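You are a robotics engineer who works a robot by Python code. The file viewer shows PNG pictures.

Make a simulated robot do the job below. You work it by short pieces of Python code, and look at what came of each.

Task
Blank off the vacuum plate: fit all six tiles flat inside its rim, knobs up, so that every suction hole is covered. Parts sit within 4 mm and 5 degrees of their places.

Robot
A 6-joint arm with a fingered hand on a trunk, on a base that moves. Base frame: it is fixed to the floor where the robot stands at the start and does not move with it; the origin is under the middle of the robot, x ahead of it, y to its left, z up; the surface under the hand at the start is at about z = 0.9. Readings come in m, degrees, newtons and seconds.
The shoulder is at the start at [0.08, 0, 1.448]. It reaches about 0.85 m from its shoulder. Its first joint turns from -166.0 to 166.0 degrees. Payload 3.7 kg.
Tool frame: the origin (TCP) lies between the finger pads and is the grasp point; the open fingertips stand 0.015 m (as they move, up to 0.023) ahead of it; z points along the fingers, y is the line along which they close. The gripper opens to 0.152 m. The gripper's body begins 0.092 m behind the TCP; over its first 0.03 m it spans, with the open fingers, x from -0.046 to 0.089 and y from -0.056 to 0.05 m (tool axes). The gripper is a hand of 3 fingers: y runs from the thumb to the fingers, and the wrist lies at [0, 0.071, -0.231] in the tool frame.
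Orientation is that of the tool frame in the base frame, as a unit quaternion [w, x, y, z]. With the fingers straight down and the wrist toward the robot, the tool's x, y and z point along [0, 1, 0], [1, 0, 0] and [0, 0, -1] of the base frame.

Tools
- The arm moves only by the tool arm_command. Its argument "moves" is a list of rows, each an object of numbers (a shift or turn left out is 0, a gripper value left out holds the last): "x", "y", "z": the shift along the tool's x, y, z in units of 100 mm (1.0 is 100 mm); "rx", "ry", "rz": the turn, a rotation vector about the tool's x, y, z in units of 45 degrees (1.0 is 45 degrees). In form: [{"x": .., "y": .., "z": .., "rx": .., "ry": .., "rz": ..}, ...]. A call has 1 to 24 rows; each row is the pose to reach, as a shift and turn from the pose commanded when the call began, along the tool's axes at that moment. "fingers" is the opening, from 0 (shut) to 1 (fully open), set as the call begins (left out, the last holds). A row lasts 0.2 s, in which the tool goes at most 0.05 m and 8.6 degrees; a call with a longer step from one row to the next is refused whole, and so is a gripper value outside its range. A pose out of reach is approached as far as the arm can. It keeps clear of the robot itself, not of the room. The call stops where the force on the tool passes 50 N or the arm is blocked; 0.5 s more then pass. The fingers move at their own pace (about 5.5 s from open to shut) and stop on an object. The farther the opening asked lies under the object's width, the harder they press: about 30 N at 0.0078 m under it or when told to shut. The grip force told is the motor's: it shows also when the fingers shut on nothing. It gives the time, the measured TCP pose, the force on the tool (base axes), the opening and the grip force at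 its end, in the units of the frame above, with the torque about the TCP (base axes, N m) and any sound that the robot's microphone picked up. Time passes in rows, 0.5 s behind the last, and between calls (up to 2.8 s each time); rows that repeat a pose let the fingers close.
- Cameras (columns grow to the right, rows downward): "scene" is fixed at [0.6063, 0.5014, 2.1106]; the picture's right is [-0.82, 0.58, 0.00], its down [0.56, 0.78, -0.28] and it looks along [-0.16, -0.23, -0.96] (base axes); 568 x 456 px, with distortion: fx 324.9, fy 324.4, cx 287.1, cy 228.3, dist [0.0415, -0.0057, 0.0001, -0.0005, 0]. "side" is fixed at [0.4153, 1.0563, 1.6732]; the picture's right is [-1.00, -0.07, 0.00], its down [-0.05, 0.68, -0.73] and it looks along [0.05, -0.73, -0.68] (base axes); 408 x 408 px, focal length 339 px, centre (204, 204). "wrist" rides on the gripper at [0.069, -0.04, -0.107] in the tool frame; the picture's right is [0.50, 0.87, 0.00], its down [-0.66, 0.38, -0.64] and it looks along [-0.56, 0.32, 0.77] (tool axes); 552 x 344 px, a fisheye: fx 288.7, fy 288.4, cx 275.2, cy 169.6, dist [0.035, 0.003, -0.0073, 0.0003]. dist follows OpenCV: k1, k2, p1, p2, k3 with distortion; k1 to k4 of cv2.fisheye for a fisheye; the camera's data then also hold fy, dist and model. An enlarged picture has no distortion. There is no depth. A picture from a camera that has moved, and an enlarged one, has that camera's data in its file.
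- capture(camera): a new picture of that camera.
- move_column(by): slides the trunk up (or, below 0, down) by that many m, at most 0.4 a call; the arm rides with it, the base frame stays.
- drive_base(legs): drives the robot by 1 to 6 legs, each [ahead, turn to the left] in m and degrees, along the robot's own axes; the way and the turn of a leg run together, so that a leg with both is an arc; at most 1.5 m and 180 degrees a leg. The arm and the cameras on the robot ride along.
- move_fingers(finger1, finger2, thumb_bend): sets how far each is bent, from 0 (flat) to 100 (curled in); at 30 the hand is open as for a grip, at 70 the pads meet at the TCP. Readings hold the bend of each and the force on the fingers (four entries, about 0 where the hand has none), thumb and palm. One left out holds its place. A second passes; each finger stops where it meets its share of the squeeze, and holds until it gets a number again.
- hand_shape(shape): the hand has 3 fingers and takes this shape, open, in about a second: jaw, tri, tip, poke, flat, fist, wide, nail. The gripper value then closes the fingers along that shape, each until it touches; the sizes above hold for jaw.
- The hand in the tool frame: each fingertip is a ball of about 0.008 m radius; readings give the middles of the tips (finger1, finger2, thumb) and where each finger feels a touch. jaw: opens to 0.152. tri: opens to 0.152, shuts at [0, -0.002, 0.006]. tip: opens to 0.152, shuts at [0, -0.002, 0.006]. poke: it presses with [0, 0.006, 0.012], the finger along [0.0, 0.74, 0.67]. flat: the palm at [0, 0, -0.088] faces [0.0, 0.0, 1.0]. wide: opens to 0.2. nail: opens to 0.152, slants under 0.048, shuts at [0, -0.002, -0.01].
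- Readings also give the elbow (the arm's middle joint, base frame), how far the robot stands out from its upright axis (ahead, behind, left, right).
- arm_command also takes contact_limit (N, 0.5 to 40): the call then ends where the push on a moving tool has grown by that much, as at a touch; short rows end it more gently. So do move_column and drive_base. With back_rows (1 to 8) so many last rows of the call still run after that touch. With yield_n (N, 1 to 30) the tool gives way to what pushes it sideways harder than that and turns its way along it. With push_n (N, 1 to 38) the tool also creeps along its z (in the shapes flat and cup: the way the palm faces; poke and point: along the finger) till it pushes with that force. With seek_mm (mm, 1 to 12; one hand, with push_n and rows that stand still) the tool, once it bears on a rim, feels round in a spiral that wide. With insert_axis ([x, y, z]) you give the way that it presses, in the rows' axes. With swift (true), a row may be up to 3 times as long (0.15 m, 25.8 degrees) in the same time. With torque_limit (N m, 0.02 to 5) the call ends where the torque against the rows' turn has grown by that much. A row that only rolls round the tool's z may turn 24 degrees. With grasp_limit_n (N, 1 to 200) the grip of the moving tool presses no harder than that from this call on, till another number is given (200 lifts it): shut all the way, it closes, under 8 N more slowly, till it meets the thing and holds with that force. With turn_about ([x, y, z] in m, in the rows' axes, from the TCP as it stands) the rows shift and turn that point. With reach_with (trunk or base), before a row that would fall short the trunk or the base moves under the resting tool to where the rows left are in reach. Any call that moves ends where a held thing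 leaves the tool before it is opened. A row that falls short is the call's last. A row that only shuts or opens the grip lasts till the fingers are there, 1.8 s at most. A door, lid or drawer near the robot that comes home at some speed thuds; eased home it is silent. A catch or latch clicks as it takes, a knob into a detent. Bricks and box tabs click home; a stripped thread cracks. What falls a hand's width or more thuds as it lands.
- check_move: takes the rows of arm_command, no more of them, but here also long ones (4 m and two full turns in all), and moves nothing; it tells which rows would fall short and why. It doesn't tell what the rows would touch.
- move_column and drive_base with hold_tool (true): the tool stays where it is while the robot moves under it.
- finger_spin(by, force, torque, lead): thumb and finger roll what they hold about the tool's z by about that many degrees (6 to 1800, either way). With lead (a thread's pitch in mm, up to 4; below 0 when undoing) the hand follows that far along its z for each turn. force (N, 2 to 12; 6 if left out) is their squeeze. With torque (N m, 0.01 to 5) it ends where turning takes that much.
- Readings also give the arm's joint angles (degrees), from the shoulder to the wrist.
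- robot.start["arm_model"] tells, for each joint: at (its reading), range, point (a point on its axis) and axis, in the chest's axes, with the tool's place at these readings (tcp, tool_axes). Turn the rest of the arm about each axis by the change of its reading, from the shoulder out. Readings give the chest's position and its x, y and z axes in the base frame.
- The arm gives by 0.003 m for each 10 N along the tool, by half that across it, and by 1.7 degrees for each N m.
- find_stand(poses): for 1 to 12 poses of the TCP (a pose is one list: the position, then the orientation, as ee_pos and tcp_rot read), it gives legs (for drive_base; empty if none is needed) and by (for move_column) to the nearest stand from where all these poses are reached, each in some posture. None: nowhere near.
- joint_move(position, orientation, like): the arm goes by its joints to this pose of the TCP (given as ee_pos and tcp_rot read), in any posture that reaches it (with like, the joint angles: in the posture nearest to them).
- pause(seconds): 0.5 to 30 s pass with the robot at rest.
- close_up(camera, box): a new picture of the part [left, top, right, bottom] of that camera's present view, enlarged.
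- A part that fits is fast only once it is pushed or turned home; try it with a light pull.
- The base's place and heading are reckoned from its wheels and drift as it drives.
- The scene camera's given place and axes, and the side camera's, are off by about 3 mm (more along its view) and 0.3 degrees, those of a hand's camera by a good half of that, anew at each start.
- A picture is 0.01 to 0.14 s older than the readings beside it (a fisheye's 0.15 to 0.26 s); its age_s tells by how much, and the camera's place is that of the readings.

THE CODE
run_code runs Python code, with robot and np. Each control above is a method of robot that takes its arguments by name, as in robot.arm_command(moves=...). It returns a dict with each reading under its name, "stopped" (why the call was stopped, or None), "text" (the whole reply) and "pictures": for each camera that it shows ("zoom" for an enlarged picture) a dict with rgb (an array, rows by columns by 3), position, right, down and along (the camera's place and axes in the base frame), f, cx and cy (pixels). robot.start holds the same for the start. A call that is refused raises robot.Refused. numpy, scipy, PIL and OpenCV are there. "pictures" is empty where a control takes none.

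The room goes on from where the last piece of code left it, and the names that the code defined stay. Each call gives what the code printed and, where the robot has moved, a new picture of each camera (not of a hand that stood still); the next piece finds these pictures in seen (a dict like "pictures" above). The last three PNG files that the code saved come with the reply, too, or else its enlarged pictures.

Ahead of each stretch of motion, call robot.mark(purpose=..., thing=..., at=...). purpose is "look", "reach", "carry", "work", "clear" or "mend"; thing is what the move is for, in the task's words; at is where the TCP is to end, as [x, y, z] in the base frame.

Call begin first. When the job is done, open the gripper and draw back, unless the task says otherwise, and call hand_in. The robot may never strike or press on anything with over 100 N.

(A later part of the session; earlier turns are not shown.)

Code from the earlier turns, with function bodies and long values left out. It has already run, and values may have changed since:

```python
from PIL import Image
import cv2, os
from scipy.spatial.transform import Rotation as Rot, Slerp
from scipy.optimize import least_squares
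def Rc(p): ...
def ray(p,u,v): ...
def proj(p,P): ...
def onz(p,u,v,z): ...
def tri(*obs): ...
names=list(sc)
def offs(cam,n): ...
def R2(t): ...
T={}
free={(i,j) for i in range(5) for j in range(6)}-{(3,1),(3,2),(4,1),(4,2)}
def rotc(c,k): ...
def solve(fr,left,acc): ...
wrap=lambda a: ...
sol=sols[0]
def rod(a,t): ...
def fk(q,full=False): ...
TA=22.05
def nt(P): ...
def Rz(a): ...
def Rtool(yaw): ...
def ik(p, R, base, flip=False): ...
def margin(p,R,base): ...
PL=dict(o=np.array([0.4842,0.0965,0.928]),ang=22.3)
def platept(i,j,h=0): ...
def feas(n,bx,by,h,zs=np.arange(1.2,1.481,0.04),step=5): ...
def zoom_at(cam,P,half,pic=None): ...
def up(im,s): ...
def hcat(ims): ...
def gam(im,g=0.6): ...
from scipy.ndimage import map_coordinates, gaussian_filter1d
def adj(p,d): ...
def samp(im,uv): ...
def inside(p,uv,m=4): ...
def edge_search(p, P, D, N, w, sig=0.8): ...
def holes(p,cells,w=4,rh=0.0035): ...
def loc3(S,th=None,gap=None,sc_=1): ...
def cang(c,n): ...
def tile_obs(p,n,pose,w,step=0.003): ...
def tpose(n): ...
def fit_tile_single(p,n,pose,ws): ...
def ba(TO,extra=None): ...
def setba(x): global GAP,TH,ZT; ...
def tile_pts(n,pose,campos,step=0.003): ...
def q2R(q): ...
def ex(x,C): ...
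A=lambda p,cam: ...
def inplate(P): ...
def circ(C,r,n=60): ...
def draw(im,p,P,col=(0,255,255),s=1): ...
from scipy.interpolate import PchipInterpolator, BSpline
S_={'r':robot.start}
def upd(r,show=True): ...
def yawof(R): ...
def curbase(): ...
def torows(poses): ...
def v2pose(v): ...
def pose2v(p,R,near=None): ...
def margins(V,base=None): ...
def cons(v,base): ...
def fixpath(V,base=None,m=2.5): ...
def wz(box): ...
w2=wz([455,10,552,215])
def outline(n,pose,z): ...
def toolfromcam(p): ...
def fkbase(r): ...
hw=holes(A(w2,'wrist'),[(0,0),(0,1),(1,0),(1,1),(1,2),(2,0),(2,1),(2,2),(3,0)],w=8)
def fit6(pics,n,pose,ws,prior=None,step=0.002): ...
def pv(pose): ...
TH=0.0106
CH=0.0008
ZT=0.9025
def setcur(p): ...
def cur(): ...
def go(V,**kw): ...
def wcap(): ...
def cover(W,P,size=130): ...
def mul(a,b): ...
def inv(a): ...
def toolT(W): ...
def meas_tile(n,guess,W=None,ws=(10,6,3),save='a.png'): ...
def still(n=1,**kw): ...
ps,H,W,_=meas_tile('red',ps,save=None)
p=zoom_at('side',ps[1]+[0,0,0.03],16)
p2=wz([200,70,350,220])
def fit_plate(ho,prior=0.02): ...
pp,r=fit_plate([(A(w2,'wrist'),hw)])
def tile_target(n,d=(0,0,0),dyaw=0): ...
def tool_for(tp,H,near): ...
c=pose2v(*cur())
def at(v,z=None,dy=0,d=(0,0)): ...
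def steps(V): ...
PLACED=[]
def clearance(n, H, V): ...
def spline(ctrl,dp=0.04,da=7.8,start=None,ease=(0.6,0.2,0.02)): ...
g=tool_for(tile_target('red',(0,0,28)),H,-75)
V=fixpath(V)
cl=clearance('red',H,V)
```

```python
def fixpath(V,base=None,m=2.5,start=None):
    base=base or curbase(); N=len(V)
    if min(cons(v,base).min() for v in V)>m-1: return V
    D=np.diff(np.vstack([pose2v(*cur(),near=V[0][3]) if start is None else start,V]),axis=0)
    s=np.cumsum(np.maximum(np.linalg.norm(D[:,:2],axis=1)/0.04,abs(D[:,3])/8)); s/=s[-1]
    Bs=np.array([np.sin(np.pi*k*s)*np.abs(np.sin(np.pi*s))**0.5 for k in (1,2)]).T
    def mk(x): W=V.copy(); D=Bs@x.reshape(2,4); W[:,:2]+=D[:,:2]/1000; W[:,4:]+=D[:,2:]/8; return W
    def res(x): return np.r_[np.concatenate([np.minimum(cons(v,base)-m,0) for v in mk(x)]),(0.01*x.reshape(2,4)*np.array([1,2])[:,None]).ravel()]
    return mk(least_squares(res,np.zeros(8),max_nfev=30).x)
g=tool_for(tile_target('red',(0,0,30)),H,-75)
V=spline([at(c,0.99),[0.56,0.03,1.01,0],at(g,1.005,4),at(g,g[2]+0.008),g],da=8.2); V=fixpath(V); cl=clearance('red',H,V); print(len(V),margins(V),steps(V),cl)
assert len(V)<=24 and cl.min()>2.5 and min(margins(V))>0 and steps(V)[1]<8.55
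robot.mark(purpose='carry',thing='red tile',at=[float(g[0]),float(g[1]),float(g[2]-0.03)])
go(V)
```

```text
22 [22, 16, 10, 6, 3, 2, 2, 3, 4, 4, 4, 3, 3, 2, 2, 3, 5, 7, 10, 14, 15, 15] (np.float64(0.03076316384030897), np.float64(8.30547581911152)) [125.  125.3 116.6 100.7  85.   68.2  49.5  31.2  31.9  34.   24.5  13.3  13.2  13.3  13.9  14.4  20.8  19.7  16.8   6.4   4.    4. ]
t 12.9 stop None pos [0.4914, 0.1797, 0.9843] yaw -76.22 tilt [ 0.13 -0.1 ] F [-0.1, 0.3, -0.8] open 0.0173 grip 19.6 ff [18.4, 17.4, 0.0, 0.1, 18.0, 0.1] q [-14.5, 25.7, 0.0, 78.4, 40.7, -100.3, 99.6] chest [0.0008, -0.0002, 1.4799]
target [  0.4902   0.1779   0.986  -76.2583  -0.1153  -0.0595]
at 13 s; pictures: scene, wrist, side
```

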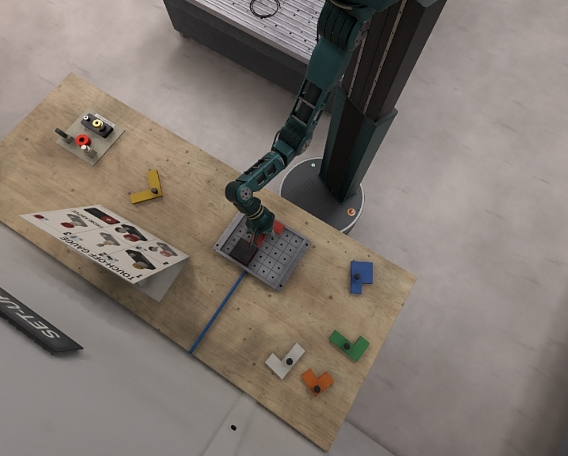

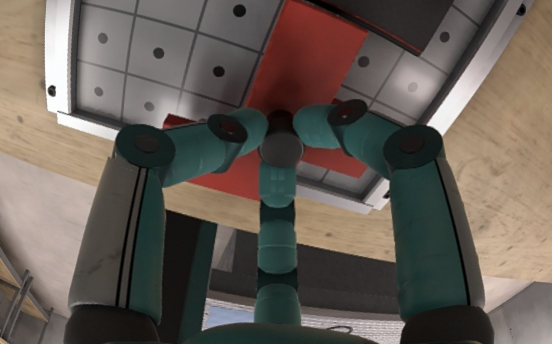

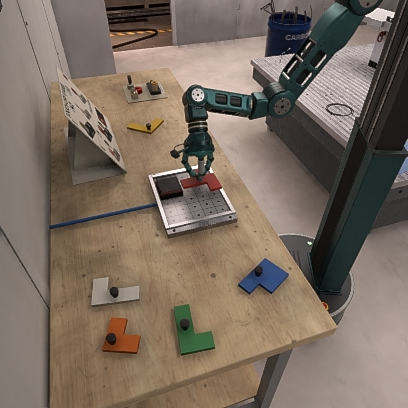

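```python
def meas_plate(W,cells=None):
    Wa=A(W,'wrist'); cells=cells or sorted(free-{c for m in PLACED for c in sol[m][2]})
    ho=[]
    for c in cells:
        C=platept(*c)
        if (C-Wa['position'])@Wa['along']<0.03: continue
        uv=proj(Wa,C)[0]
        if not inside(W,uv,4): continue
        p=A(wz([max(uv[0]-50,0),max(uv[1]-50,0),min(uv[0]+50,552),min(uv[1]+50,344)]),'wrist')
        hs=holes(p,[c],w=12,rh=0.00363)
        if hs: ho.append((p,hs))
    pp,r=fit_plate(ho); print('plate',pv(pp),[h[1][0][0] for h in ho],'res',np.round(np.abs(r.fun).max(),2))
    return pp,ho
def relerr(n,ps,pp):
    R,t=mul(inv(pp),ps); e=pv((R@Rz(-90*T[n]['k']),(t-np.r_[np.array(T[n]['cell'])*.04,0])*1e3)); print(n,'vs place: mm',e[:3],'yaw',round(e[3],2),'tilt',e[4:]); return e
W=wcap()
ps,H,W,im=meas_tile('red',mul(toolT(W),H),W)
pp,ho=meas_plate(W); e=relerr('red',ps,pp)
for c in free: draw(im,A(W,'wrist'),circ(np.r_[np.array(c)*.04,0],0.0036)@pp[0].T+pp[1],s=2)
Image.fromarray(im).save('a.png')
ims=[];RZ=[]
for b in ([40,50,130,140],[340,130,430,220],[400,0,500,100]):
    p=A(wz(b),'wrist'); RZ.append(p); i=np.ascontiguousarray(gam(p['rgb'])); q=np.array([[-.02,-.02],[.18,-.02],[.18,.22],[-.02,.22],[-.02,-.02]]); q=np.concatenate([np.linspace(a,b,30) for a,b in zip(q,q[1:])])
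    for z in (0,):
        X=np.c_[q,np.full(len(q),z)]@pp[0].T+pp[1]
        for uv in proj(p,X[(X-p['position'])@p['along']>0.02]): cv2.circle(i,(int(uv[0]*16),int(uv[1]*16)),24,(0,255,255),-1,cv2.LINE_AA,4)
    ims.append(i)
Image.fromarray(hcat(ims)).save('b.png')
```

```text
red pose [   0.4913    0.1756    0.9524 -156.7431   -0.4113    0.0773] n 143 med 0.07 | tool [  0.4902   0.1777   0.9854 -76.2318  -0.2752  -0.0377] | knob mid in tool mm [0.6913 2.1737 4.0551] tilt in tool [ 0.1441 -0.1048]
plate [ 0.4833  0.0857  0.9227 22.1387 -0.3627 -0.1006] [(0, 4), (0, 5), (1, 3), (1, 4), (1, 5), (2, 0), (2, 1), (2, 3), (3, 0)] res 0.64
red vs place: mm [ 1.2566  0.0324 30.2279] yaw 1.12 tilt [0.0221 0.1831]
at 13 s; pictures: a.png, b.png
```

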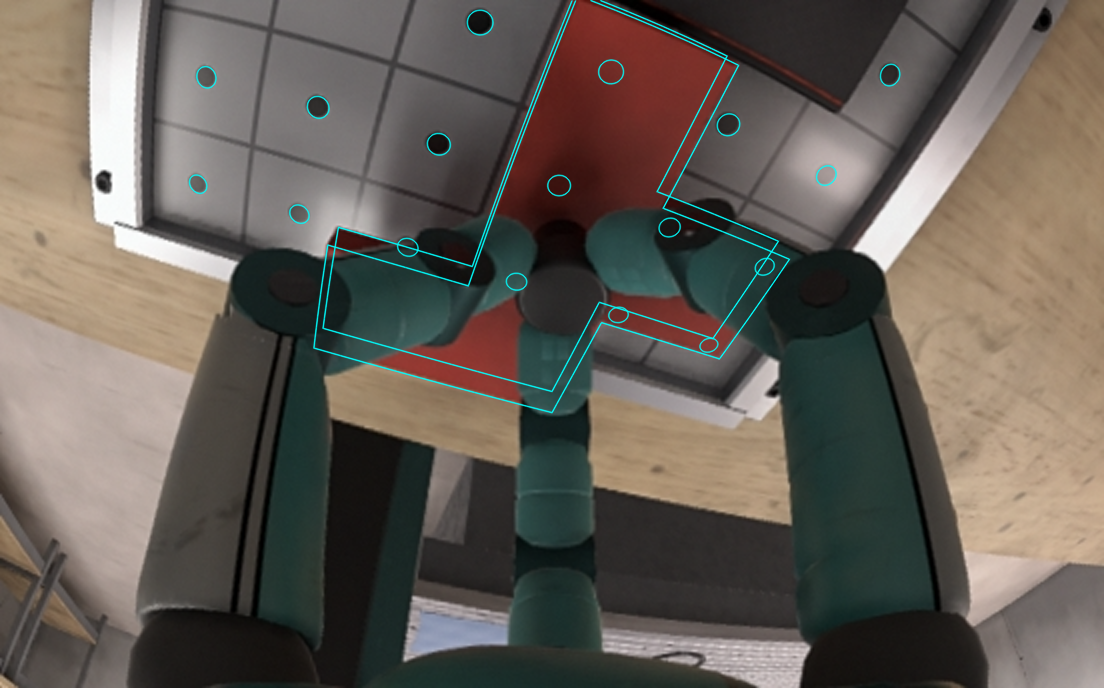

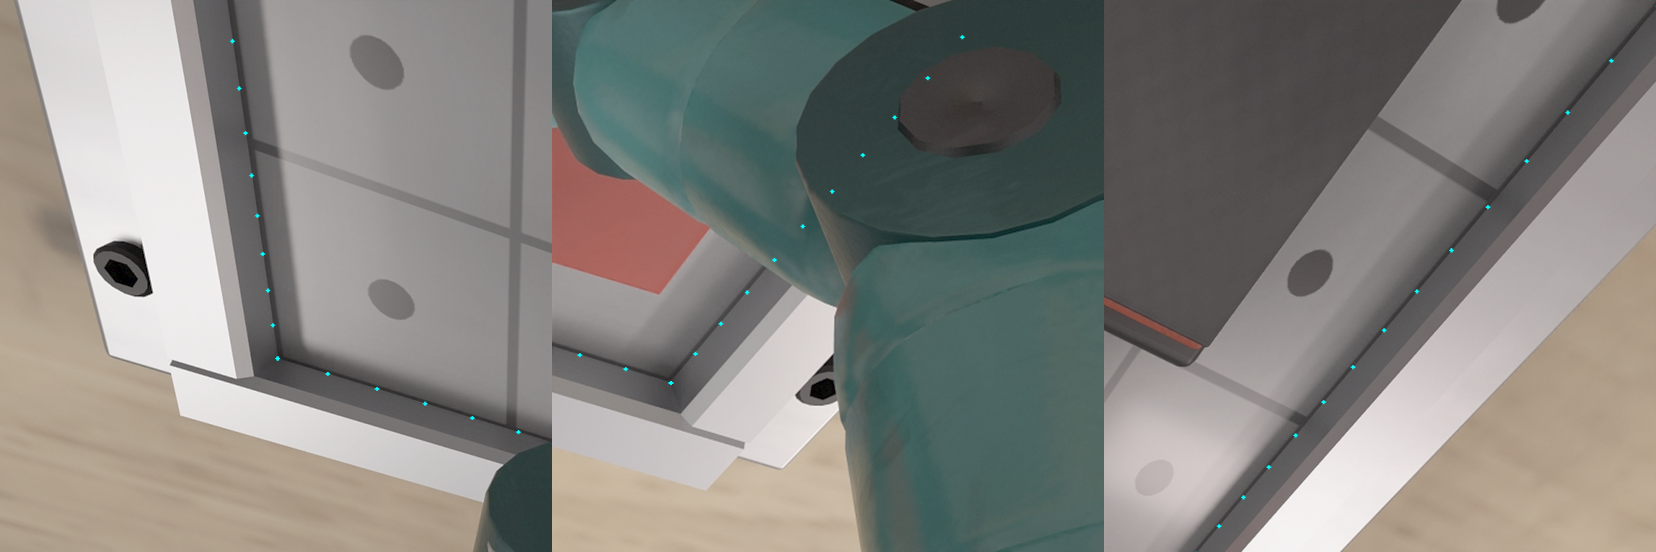

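```python
def goal(n,pp,H,d=(0,0,0),dyaw=0):
    tp=mul(pp,(Rz(90*T[n]['k']+dyaw),np.r_[np.array(T[n]['cell'])*.04,0]+np.array(d)/1e3)); return tool_for(tp,H,pose2v(*cur())[3])
def check(n,H,save='a.png'):
    W=wcap(); ps,H,W,im=meas_tile(n,mul(toolT(W),H),W,save=save); pp,ho=meas_plate(W); e=relerr(n,ps,pp); setcur(W); return ps,H,pp,e,W
PL['o'][:2]=pp[1][:2]; PL['ang']=22.15
setcur(W)
V=spline([goal('red',pp,H,(0,0,25)),goal('red',pp,H,(0,0,22)),goal('red',pp,H,(0,0,12))],dp=0.01); print(V)
go(V)
ps,H,pp,e,W=check('red',H,None)
```

```text
[[  0.4896   0.1775   0.9827 -76.787   -0.2522  -0.1273]
 [  0.489    0.1772   0.9772 -77.3499  -0.2289  -0.2182]
 [  0.489    0.1771   0.9717 -77.3499  -0.2289  -0.2182]
 [  0.489    0.1771   0.9684 -77.3499  -0.2289  -0.2182]
 [  0.489    0.1771   0.9673 -77.3499  -0.2289  -0.2182]
 [  0.489    0.1771   0.9672 -77.3499  -0.2289  -0.2182]]
t 14.6 stop None pos [0.4906, 0.1771, 0.9663] yaw -77.48 tilt [ 0.25 -0.2 ] F [-0.1, 0.1, -0.7] open 0.0169 grip 19.9 ff [18.1, 17.4, 0.0, 0.1, 17.3, 0.0] q [-14.4, 24.7, 0.0, 75.8, 40.0, -96.7, 98.0] chest [0.0012, -0.0003, 1.4799]
target [  0.489    0.1771   0.9672 -77.3499  -0.2289  -0.2182]
red pose [   0.49      0.1735    0.931  -157.8825    0.9924   -1.0913] n 109 med 0.29 | tool [  0.4903   0.1765   0.9651 -77.557   -0.2973  -0.2401] | knob mid in tool mm [-1.5643  3.1401  5.1872] tilt in tool [-1.1091  1.0758]
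plate [ 0.4844  0.0865  0.9215 22.0179 -0.1943 -0.07  ] [(0, 0), (0, 1), (0, 5), (1, 4), (1, 5), (2, 0), (2, 1), (3, 0)] res 0.9
red vs place: mm [-2.1274 -1.455   9.7374] yaw 0.1 tilt [ 0.7172 -1.3916]
at 15 s; pictures: scene, wrist, side, 134_zoom.png, 135_zoom.png, 136_zoom.png
```

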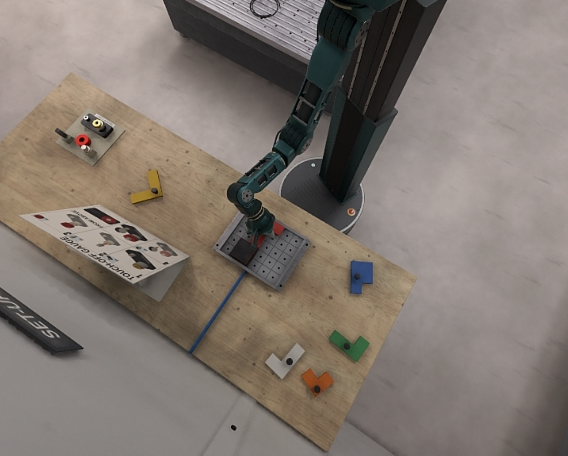

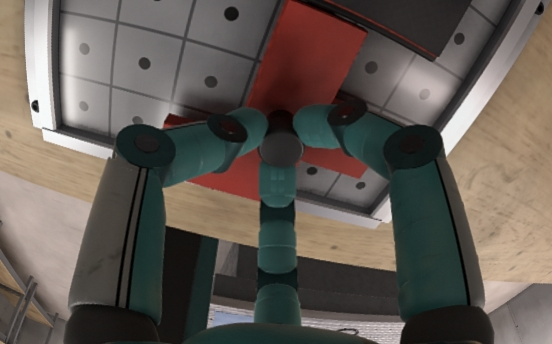

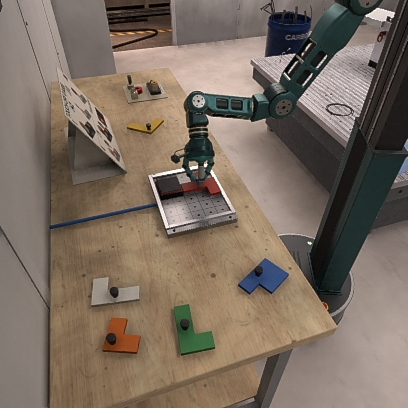

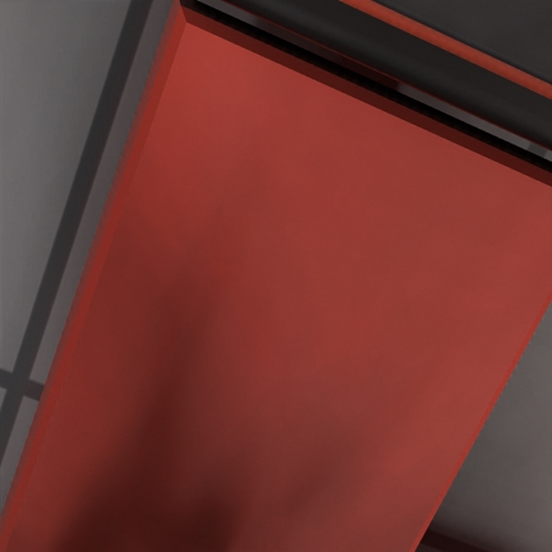

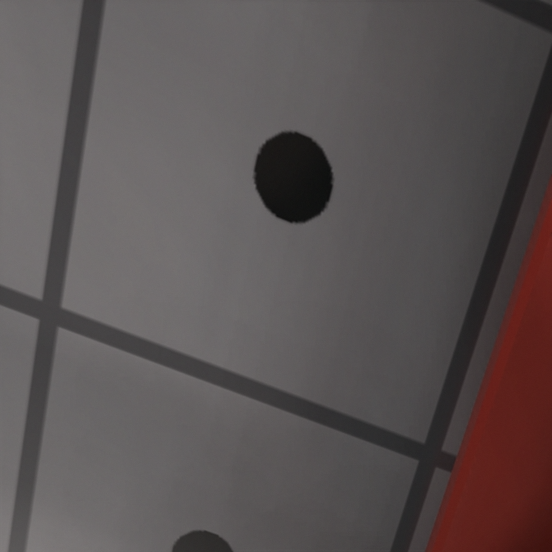

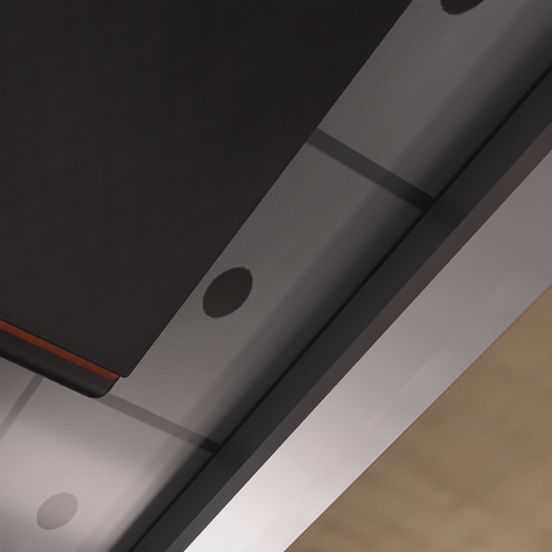

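```python
def meas_tile(n,guess,W=None,ws=(10,6,3),save='a.png'):
    W=W or wcap(); Wa=A(W,'wrist'); cands=[guess]
    try:
        p1,ob,s=fit_tile_single(Wa,n,guess,ws); cands.append(p1); cands.append(fit6([Wa],n,p1,(4,3,2))[0])
    except Exception as ex_: print('coarse fit failed',ex_); p1=guess
    pics=cover(W,np.r_[outline(n,p1,0),outline(n,p1,TH)]); best=None
    for c in cands:
        for ws2 in ((3,2,1.5),(8,5,3,1.5)):
            try: ps,obs,r=fit6(pics,n,c,ws2)
            except Exception: continue
            sc_=np.sum(abs(r.fun[:-6])<0.25)
            if best is None or sc_>best[0]: best=(sc_,ps,r,obs)
    sc_,ps,r,obs=best; S_['obs']=obs
    im=up(W['rgb'],2)
    for z in (0,TH-CH): draw(im,Wa,outline(n,ps,z),s=2)
    if save: Image.fromarray(im).save(save)
    H=mul(inv(toolT(W)),ps)
    print(n,'pose',pv(ps),'inl',sc_,'/',len(r.fun)-6,'med %.2f'%np.median(abs(r.fun)),'sd',np.round(0.2*np.sqrt(np.diag(np.linalg.inv(r.jac.T@r.jac))),2),'\n  tool',pose2v(*toolfromcam(W)),'| knob mid in tool mm',(H[0]@[0,0,0.029]+H[1])*1000,'tilt in tool',np.degrees(H[0][:2,2]))
    return ps,H,W,im
def frompv(v): return Rot.from_rotvec(np.radians([v[4],v[5],0])).as_matrix()@Rz(v[3]),np.array(v[:3])
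p_,R_=v2pose([0.4902,0.1777,0.9854,-76.2318,-0.2752,-0.0377])
H=mul(inv((R_,p_)),frompv([0.4913,0.1756,0.9524,-156.7431,-0.4113,0.0773]))
ps,H,pp,e,W=check('red',H)
def check_fixed(n,e,save='b.png'):
    pics=[A(zoom_at('side',platept(*T[n]['cell']),33),'side'),A(zoom_at('scene',platept(*T[n]['cell']),46),'scene')]
    PLo=dict(PL); PL.update(o=np.array([0.48515,0.08695,0.92257]),ang=22.153); base=(Rz(PL['ang']),PL['o']); PL.update(PLo)
    R,t=frompv(np.r_[e[:3]/1e3,e[3:]]); g=mul(base,(R@Rz(90*T[n]['k']),t+np.r_[np.array(T[n]['cell'])*.04,0]))
    ps,obs,r=fit6(pics,n,g,(3,2,1.5)); print('fixed cams:',len(r.fun),np.median(abs(r.fun))); relerr(n,ps,base)
    Image.fromarray(hcat([up(p['rgb'],2) for p in pics])).save(save)
check_fixed('red',e)
```

```text
red pose [   0.4916    0.1742    0.9321 -157.9553   -0.7708   -0.3225] inl 122 / 126 med 0.04 sd [0.   0.01 0.01 0.01 0.01 0.01] 
  tool [  0.4903   0.1765   0.9651 -77.557   -0.2973  -0.2401] | knob mid in tool mm [0.6723 2.0346 4.0813] tilt in tool [ 0.0216 -0.4802]
plate [ 0.4844  0.0865  0.9215 22.0188 -0.1953 -0.071 ] [(0, 0), (0, 1), (0, 5), (1, 4), (1, 5), (2, 0), (2, 1), (3, 0)] res 0.93
red vs place: mm [-0.435  -1.417  10.8355] yaw 0.03 tilt [-0.6278 -0.0173]
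fixed cams: 233 0.06647297351699616
red vs place: mm [ 0.1413 -1.8962 10.8017] yaw 0.05 tilt [-0.499   0.0196]
at 15 s; pictures: a.png, b.png
```

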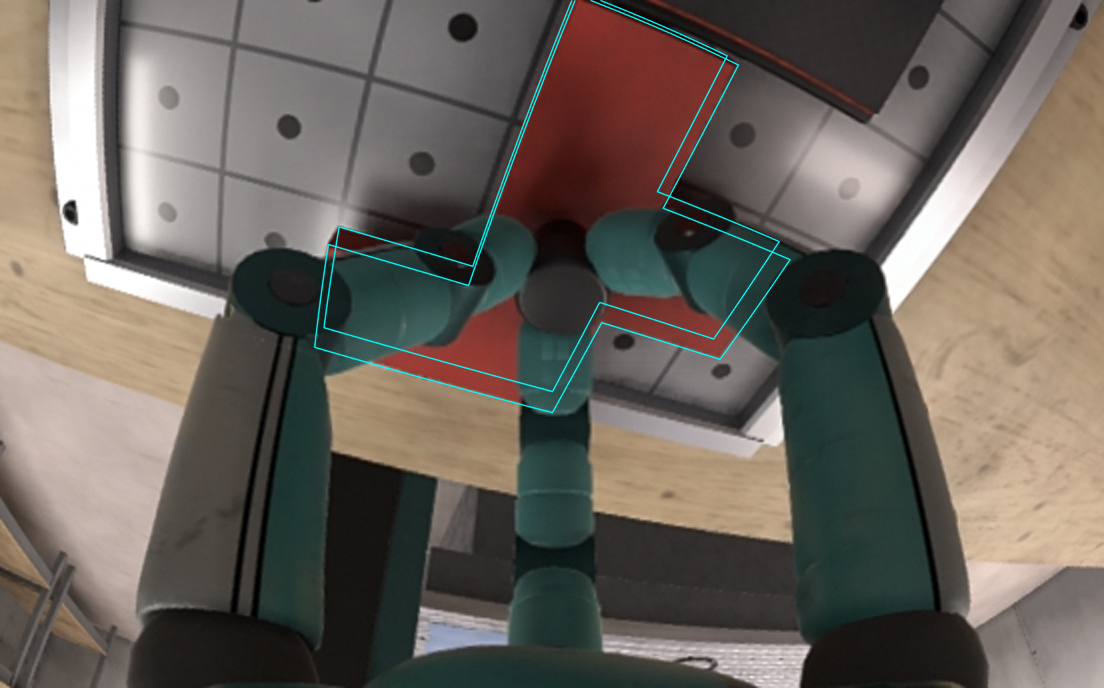

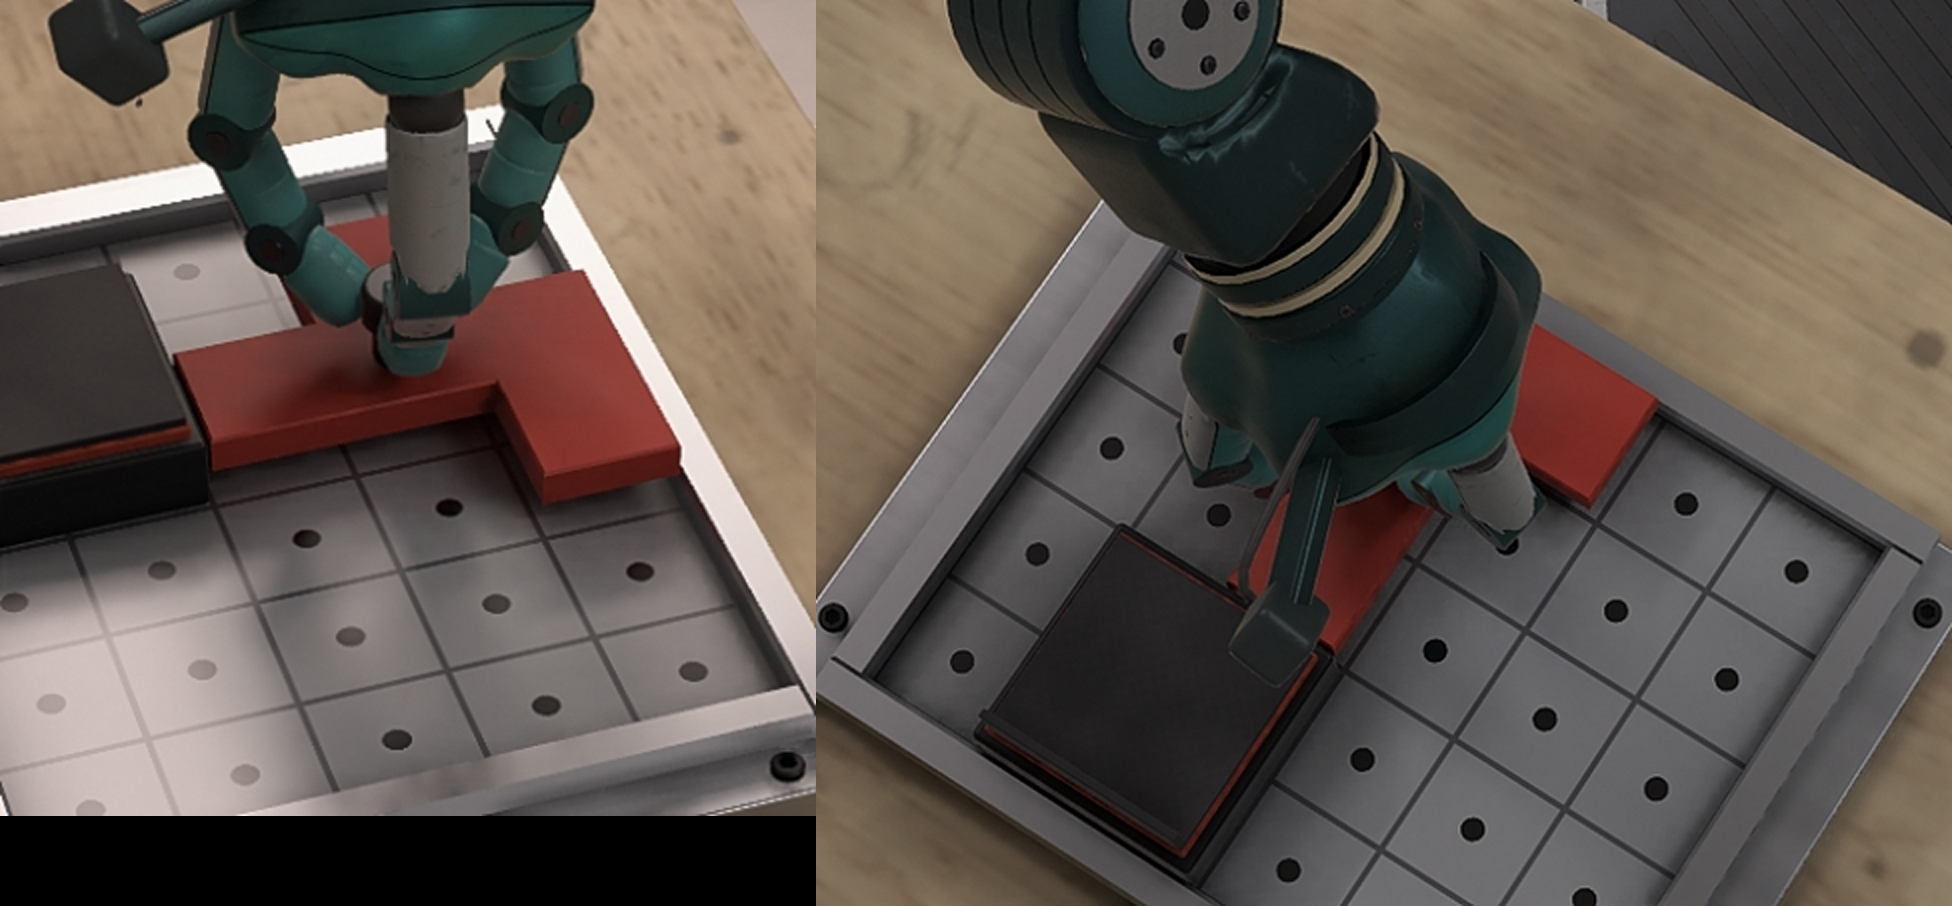

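```python
V=spline([goal('red',pp,H,(-0.3,0.2,9)),goal('red',pp,H,(-0.3,0.2,7)),goal('red',pp,H,(-0.3,0.2,2.5))],dp=0.005); print(V)
r=go(V,contact_limit=6)
ps,H,pp,e,W=check('red',H)
check_fixed('red',e,'a.png')
```

```text
[[  0.4901   0.1772   0.9639 -77.5725   0.0387  -0.0935]
 [  0.49     0.1777   0.9614 -77.5835   0.2783   0.0111]
 [  0.49     0.1776   0.9589 -77.5835   0.2783   0.0111]
 [  0.49     0.1776   0.9574 -77.5835   0.2783   0.0111]
 [  0.49     0.1776   0.9569 -77.5835   0.2783   0.0111]
 [  0.49     0.1776   0.9568 -77.5835   0.2783   0.0111]]
t 16.3 stop None pos [0.4894, 0.1795, 0.9563] yaw -77.48 tilt [0.18 0.48] F [0.2, 0.0, -0.9] open 0.0166 grip 20.3 ff [18.2, 17.2, 0.0, 0.1, 17.1, 0.0] q [-14.3, 24.5, 0.0, 73.9, 40.6, -95.0, 96.6] chest [0.001, -0.0003, 1.4799]
target [  0.49     0.1776   0.9568 -77.5835   0.2783   0.0111]
red pose [   0.4905    0.1768    0.9231 -157.8683   -0.2555   -0.2489] inl 113 / 115 med 0.04 sd [0.01 0.01 0.02 0.01 0.01 0.01] 
  tool [  0.4892   0.1787   0.9562 -77.4733   0.3951  -0.1713] | knob mid in tool mm [0.7141 2.0072 4.0221] tilt in tool [ 0.0654 -0.6519]
plate [ 0.4843  0.0867  0.9216 22.1096 -0.2117 -0.123 ] [(0, 0), (0, 1), (0, 5), (1, 4), (1, 5), (2, 0), (2, 1), (3, 0)] res 0.65
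red vs place: mm [-0.3826  1.0914  1.8418] yaw 0.02 tilt [-0.0879 -0.1001]
fixed cams: 209 0.39510526272641167
red vs place: mm [-1.1251  1.4921  1.1921] yaw 0.54 tilt [-1.6217  0.0497]
at 16 s; pictures: scene, wrist, side, a.png
```

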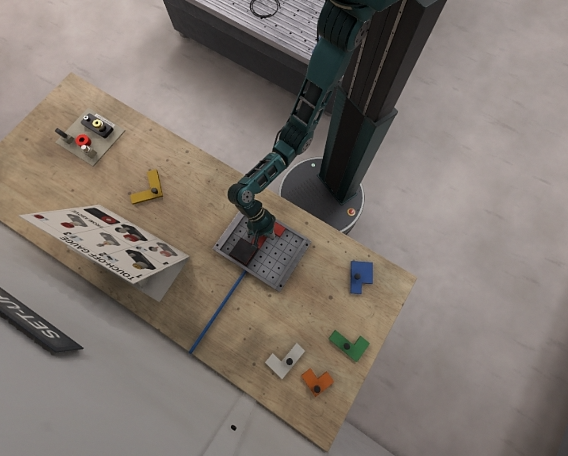

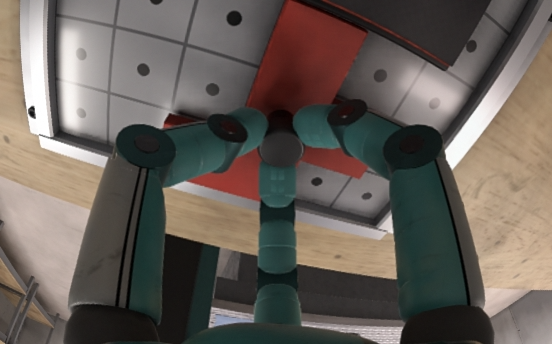

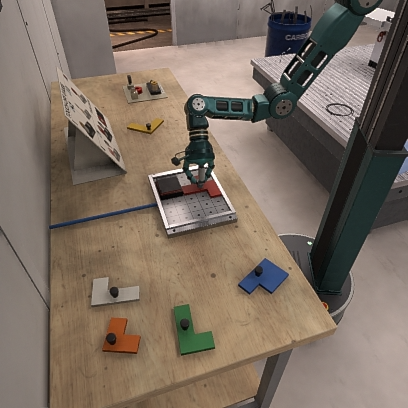

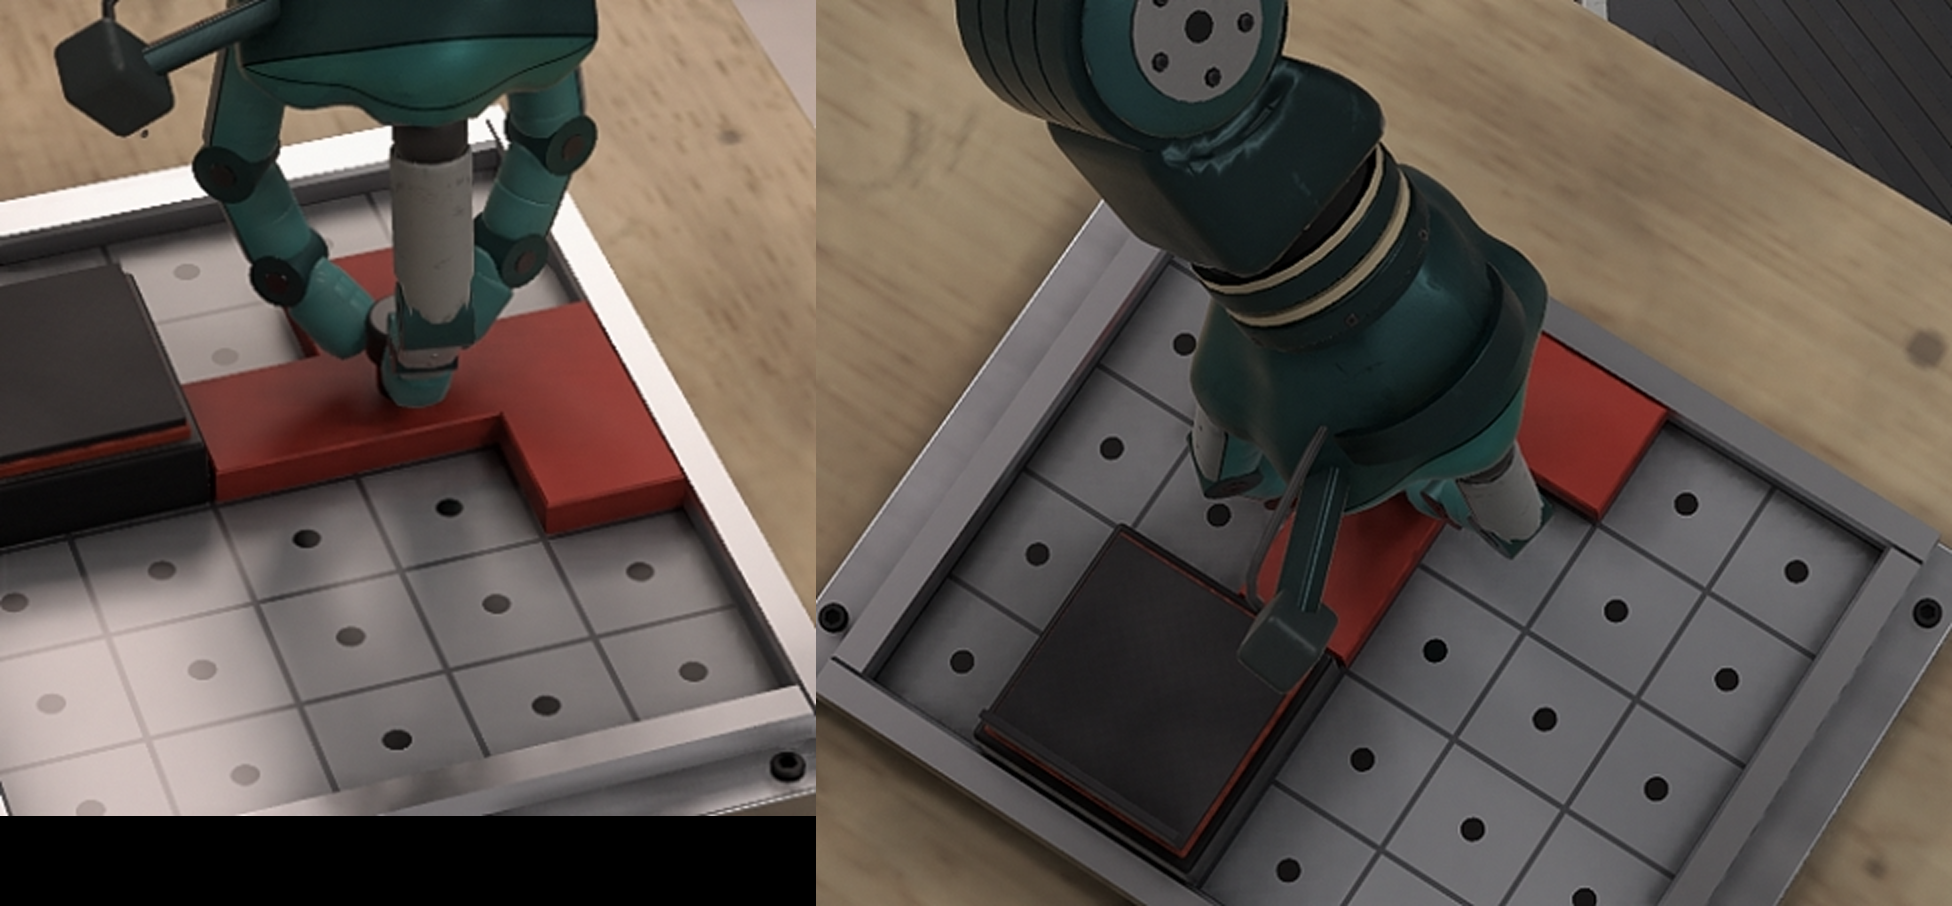

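```python
def shift(pp,d,dyaw=0):
    v=pose2v(*cur()); v[:3]+=Rz(pv(pp)[3])@np.array(d)/1e3; v[3]+=dyaw; return v
V=np.array([shift(pp,(0.1,-0.9,-0.6)),shift(pp,(0.1,-0.9,-1.3)),shift(pp,(0.1,-0.9,-1.8)),shift(pp,(0.1,-0.9,-1.9))])
r=go(V,contact_limit=6)
ps,H,pp,e,W=check('red',H)
```

```text
t 17.6 stop None pos [0.4909, 0.1783, 0.9562] yaw -77.48 tilt [0.18 0.48] F [-1.0, 0.2, 0.5] open 0.0168 grip 20.3 ff [18.5, 17.8, 0.0, 0.0, 17.9, 0.0] q [-14.2, 24.5, 0.0, 73.8, 40.6, -94.9, 96.5] chest [0.0007, -0.0003, 1.4799]
target [  0.4897   0.1779   0.9543 -77.4733   0.3951  -0.1713]
red pose [   0.4909    0.1765    0.922  -157.9267   -0.1656   -0.2199] inl 112 / 115 med 0.05 sd [0.01 0.01 0.02 0.01 0.01 0.01] 
  tool [  0.4897   0.1784   0.9551 -77.5238   0.456   -0.2653] | knob mid in tool mm [0.6497 2.0744 4.0827] tilt in tool [ 0.1786 -0.5971]
numpy/_core/fromnumeric.py:3860: RuntimeWarning: Mean of empty slice.
  return _methods._mean(a, axis=axis, dtype=dtype,
numpy/_core/_methods.py:144: RuntimeWarning: invalid value encountered in scalar divide
  ret = ret.dtype.type(ret / rcount)
Traceback (most recent call last):
  File "code35", line 6, in <module>
    ps,H,pp,e,W=check('red',H)
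                ~~~~~^^^^^^^^^
  File "code32", line 5, in check
    W=wcap(); ps,H,W,im=meas_tile(n,mul(toolT(W),H),W,save=save); pp,ho=meas_plate(W); e=relerr(n,ps,pp); setcur(W); return ps,H,pp,e,W
                                                                        ~~~~~~~~~~^^^
  File "code31", line 13, in meas_plate
    pp,r=fit_plate(ho); print('plate',pv(pp),[h[1][0][0] for h in ho],'res',np.round(np.abs(r.fun).max(),2))
         ~~~~~~~~~^^^^
  File "code28", line 3, in fit_plate
    R=Rz(PL['ang']); c0=np.mean([c for p,hs in ho for c,_,_ in hs],0); t=platept(*c0)
                                                                         ~~~~~~~^^^^^
TypeError: platept() argument after * must be an iterable, not numpy.float64
at 18 s; pictures: scene, wrist, side, a.png
```

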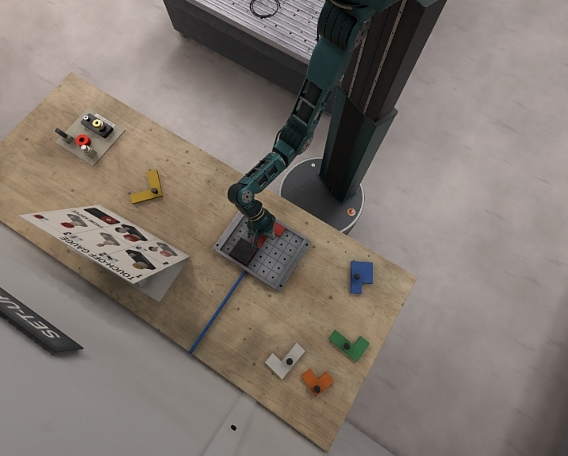

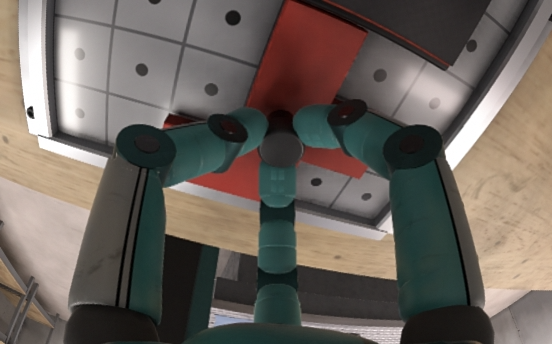

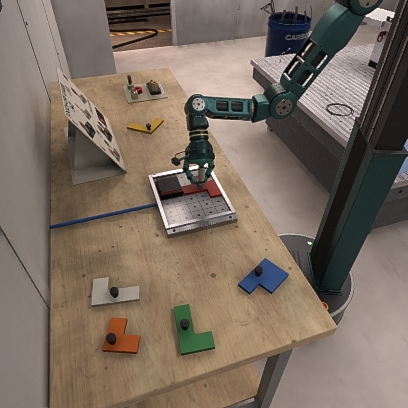

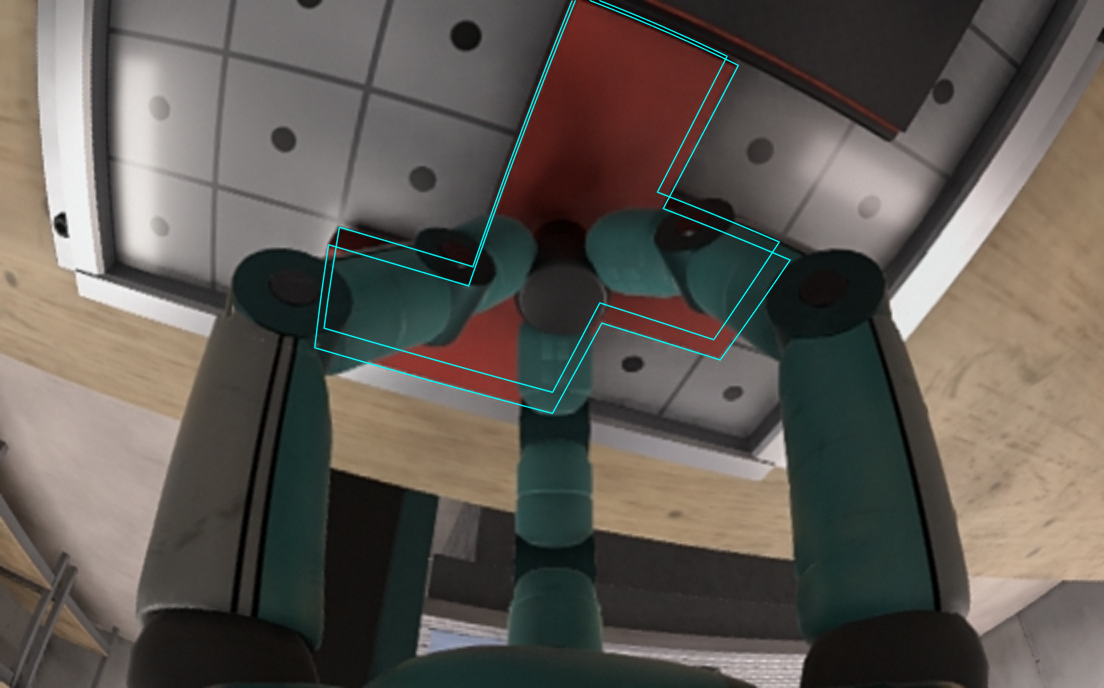

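```python
def holes(p,cells,w=4,rh=0.00363,pp=None,tol=0.0006):
    out=[]; th=np.linspace(0,2*np.pi,24,endpoint=False); N=np.c_[np.cos(th),np.sin(th),0*th]; D=np.c_[-np.sin(th),np.cos(th),0*th]
    for c in cells:
        C=platept(*c) if pp is None else pp[0]@np.r_[np.array(c)*.04,0]+pp[1]
        if (C-p['position'])@p['along']<0.02 or not inside(p,proj(p,C+1.2*rh*N),2).all(): continue
        good=True
        for ww in (w,max(2,w/2),2,1.5):
            f,n,s,ci,co=edge_search(p,C+rh*N,D,N,ww); ok=(s>1.5)&(ci.sum(1)<co.sum(1))
            if ok.sum()<(9 if ww>2 else 20): good=False;break
            r=least_squares(lambda x:np.r_[np.sum((proj(p,C+[x[0],x[1],0]+(rh+x[2])*N)-f)*n,1)[ok],x[2]*(1e4 if ww>2 else 1)],[0,0,0],loss='soft_l1',f_scale=0.3,x_scale=1e-3)
            C=C+[r.x[0],r.x[1],0]
        if good and np.std(r.fun)<0.5 and abs(r.x[2])<tol: out.append((c,proj(p,C)[0],rh+r.x[2]))
    return out
def meas_plate(W,cells=None,rngmm=8):
    Wa=A(W,'wrist'); cells=cells or sorted(free-{c for m in PLACED for c in sol[m][2]})
    # coarse: slide the hole pattern over the picture
    G=np.log(W['rgb'].mean(2)+8); th=np.linspace(0,2*np.pi,8,endpoint=False); N=np.c_[np.cos(th),np.sin(th),0*th]; C=np.array([platept(*c) for c in cells]); best=(-1,); Cm=C.mean(0)
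    for da in (-2,-1,0,1,2):
      C2=(C-Cm)@Rz(da).T+Cm
      for dx in np.arange(-rngmm,rngmm+.1,1.):
        for dy in np.arange(-rngmm,rngmm+.1,1.):
            X=C2+[dx/1e3,dy/1e3,0]; a=proj(Wa,(X[:,None]+0.0026*N).reshape(-1,3)); b=proj(Wa,(X[:,None]+0.0048*N).reshape(-1,3))
            d=(map_coordinates(G,b.T[::-1],order=1)-map_coordinates(G,a.T[::-1],order=1)).reshape(-1,8); s=np.clip(d.min(1),0,0.3).sum()
            if s>best[0]: best=(s,dx,dy,da)
    _,dx,dy,da=best; pp=(Rz(PL['ang']+da),Rz(da)@(PL['o']-Cm)+Cm+[dx/1e3,dy/1e3,0])
    pics={}
    for c in cells:
        X=pp[0]@np.r_[np.array(c)*.04,0]+pp[1]
        if (X-Wa['position'])@Wa['along']<0.03: continue
        uv=proj(Wa,X)[0]
        if inside(W,uv,4): pics[c]=A(wz([max(uv[0]-50,0),max(uv[1]-50,0),min(uv[0]+50,552),min(uv[1]+50,344)]),'wrist')
    for w in (16,5):
        ho=[(p,holes(p,[c],w=w,pp=pp,tol=0.0002)) for c,p in pics.items()]; ho=[h for h in ho if h[1]]
        pp,r=fit_plate(ho)
    print('plate',pv(pp),[h[1][0][0] for h in ho],'res',np.round(np.abs(r.fun).max(),2),'coarse',np.round(best,2))
    return pp,ho
ps,H,pp,e,W=check('red',H)
```

```text
red pose [   0.4909    0.1765    0.922  -157.9216   -0.1523   -0.228 ] inl 111 / 115 med 0.06 sd [0.01 0.01 0.02 0.01 0.01 0.01] 
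  tool [  0.4897   0.1784   0.9551 -77.5238   0.456   -0.2653] | knob mid in tool mm [0.6459 2.0794 4.0723] tilt in tool [ 0.1679 -0.5858]
plate [ 0.4847  0.0871  0.9213 22.061  -0.1722 -0.1655] [(0, 0), (0, 1), (0, 5), (1, 3), (1, 4), (1, 5), (2, 0), (2, 1), (2, 3), (3, 0)] res 0.58 coarse [2.1 2.  2.  0. ]
red vs place: mm [-0.6932  0.4831  0.983 ] yaw 0.02 tilt [-0.005  -0.0654]
at 18 s; pictures: a.png
```

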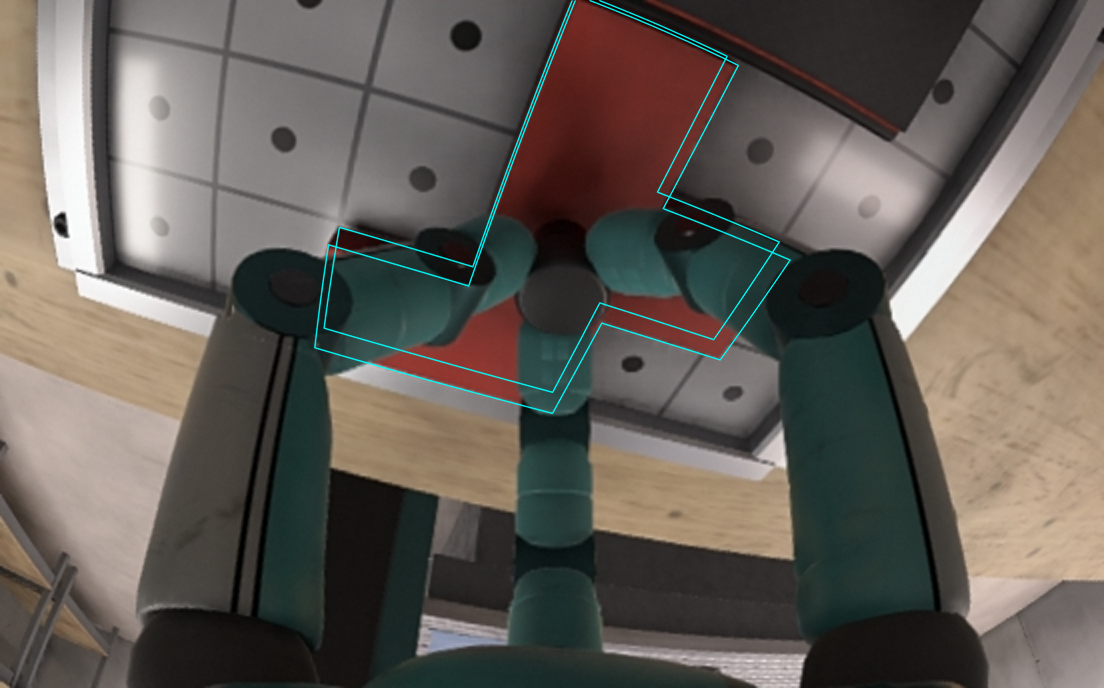

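```python
PL['o']=np.array([0.4845,0.0869,0.9218]); PL['ang']=22.1
b1=robot.close_up(camera='scene',box=[270,150,380,240])['pictures']['zoom']; b2=robot.close_up(camera='side',box=[265,225,375,335])['pictures']['zoom']; b3=robot.close_up(camera='scene',box=[290,0,460,130])['pictures']['zoom']
ims=[]
for p,cam in ((b1,'scene'),(b2,'side')):
    im=np.ascontiguousarray(gam(p['rgb'])); draw(im,A(p,cam),circ(np.array([0,0,0.24]),0.268)); draw(im,A(p,cam),circ(np.array([0,0,0.03]),0.268),(255,255,0)); ims.append(im)
Image.fromarray(hcat(ims+[b3['rgb']])).save('a.png')
for d,h in [(0.06,0),(0.08,0),(0.1,0),(0.12,0)]:
    print(d,h,[tuple(map(float,f)) for f in feas('yellow',d,0,h)[:8]])
for bn in (0.115,0.125):
  for bt in (0.34,0.37,0.40):
    for h in (0,-15,-30):
        b=R2(TA)@[bn,bt]
        print(bn,bt,h,{n:tuple(map(float,f[0])) for n in names[2:] for f in [feas(n,*b,TA+h)] if f})
```

```text
0.06 0 [(6.9, 1.32, -160.0), (6.1, 1.36, -175.0), (6.1, 1.32, -165.0), (6.1, 1.28, -150.0), (5.6, 1.28, -155.0), (4.4, 1.36, -180.0), (4.1, 1.32, -170.0), (3.8, 1.28, -160.0)]
0.08 0 [(10.3, 1.32, -145.0), (9.8, 1.36, -160.0), (9.0, 1.36, -155.0), (8.9, 1.32, -150.0), (8.4, 1.4, -175.0), (7.7, 1.36, -165.0), (7.1, 1.32, -155.0), (6.8, 1.4, -170.0)]
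0.1 0 [(13.2, 1.36, -145.0), (12.2, 1.4, -155.0), (12.2, 1.4, -160.0), (11.2, 1.36, -140.0), (11.2, 1.36, -150.0), (11.1, 1.32, -135.0), (11.0, 1.32, -130.0), (10.0, 1.44, -175.0)]
0.12 0 [(16.2, 1.4, -145.0), (15.9, 1.36, -130.0), (15.2, 1.44, -160.0), (14.3, 1.36, -135.0), (14.1, 1.4, -150.0), (14.0, 1.4, -140.0), (12.8, 1.44, -165.0), (12.5, 1.36, -140.0)]
0.115 0.34 0 {'blue': (29.1, 1.48, 155.0), 'green': (28.7, 1.44, -80.0), 'white': (3.9, 1.2, -120.0)}
0.115 0.34 -15 {'blue': (26.6, 1.48, 155.0), 'green': (28.5, 1.44, -75.0), 'white': (3.8, 1.24, -125.0)}
0.115 0.34 -30 {'blue': (27.9, 1.48, 160.0), 'green': (28.5, 1.44, -75.0)}
0.115 0.37 0 {'blue': (29.9, 1.48, 150.0), 'green': (30.4, 1.48, -85.0)}
0.115 0.37 -15 {'blue': (28.8, 1.48, -125.0), 'green': (29.6, 1.44, -80.0)}
0.115 0.37 -30 {'blue': (28.5, 1.48, -125.0), 'green': (29.8, 1.44, -75.0)}
0.115 0.4 0 {'blue': (30.7, 1.48, -130.0), 'green': (32.1, 1.48, -85.0), 'orange': (0.1, 1.2, -145.0)}
0.115 0.4 -15 {'blue': (31.1, 1.48, 150.0), 'green': (30.4, 1.48, -85.0)}
0.115 0.4 -30 {'blue': (29.8, 1.48, -125.0), 'green': (30.5, 1.44, -80.0)}
0.125 0.34 0 {'blue': (28.1, 1.48, 155.0), 'green': (32.6, 1.48, -80.0), 'white': (7.5, 1.24, -120.0)}
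0.125 0.34 -15 {'blue': (26.3, 1.48, -125.0), 'green': (30.0, 1.48, -80.0), 'white': (5.1, 1.28, -125.0)}
0.125 0.34 -30 {'blue': (27.4, 1.48, 160.0), 'green': (27.7, 1.44, -75.0), 'white': (2.1, 1.28, -125.0)}
0.125 0.37 0 {'blue': (29.8, 1.48, 150.0), 'green': (34.2, 1.48, -80.0), 'white': (1.0, 1.2, -115.0), 'orange': (1.5, 1.24, -130.0)}
0.125 0.37 -15 {'blue': (27.9, 1.48, -130.0), 'green': (33.5, 1.48, -80.0), 'white': (6.9, 1.2, -120.0)}
0.125 0.37 -30 {'blue': (28.5, 1.48, -125.0), 'green': (28.7, 1.44, -75.0), 'white': (5.6, 1.24, -125.0)}
0.125 0.4 0 {'blue': (30.6, 1.48, 145.0), 'green': (34.4, 1.48, -85.0), 'orange': (4.5, 1.24, -135.0)}
0.125 0.4 -15 {'blue': (30.2, 1.48, 150.0), 'green': (33.8, 1.48, -80.0), 'orange': (1.5, 1.24, -135.0)}
0.125 0.4 -30 {'blue': (29.2, 1.48, -130.0), 'green': (29.3, 1.44, -80.0)}
at 18 s; pictures: a.png
```

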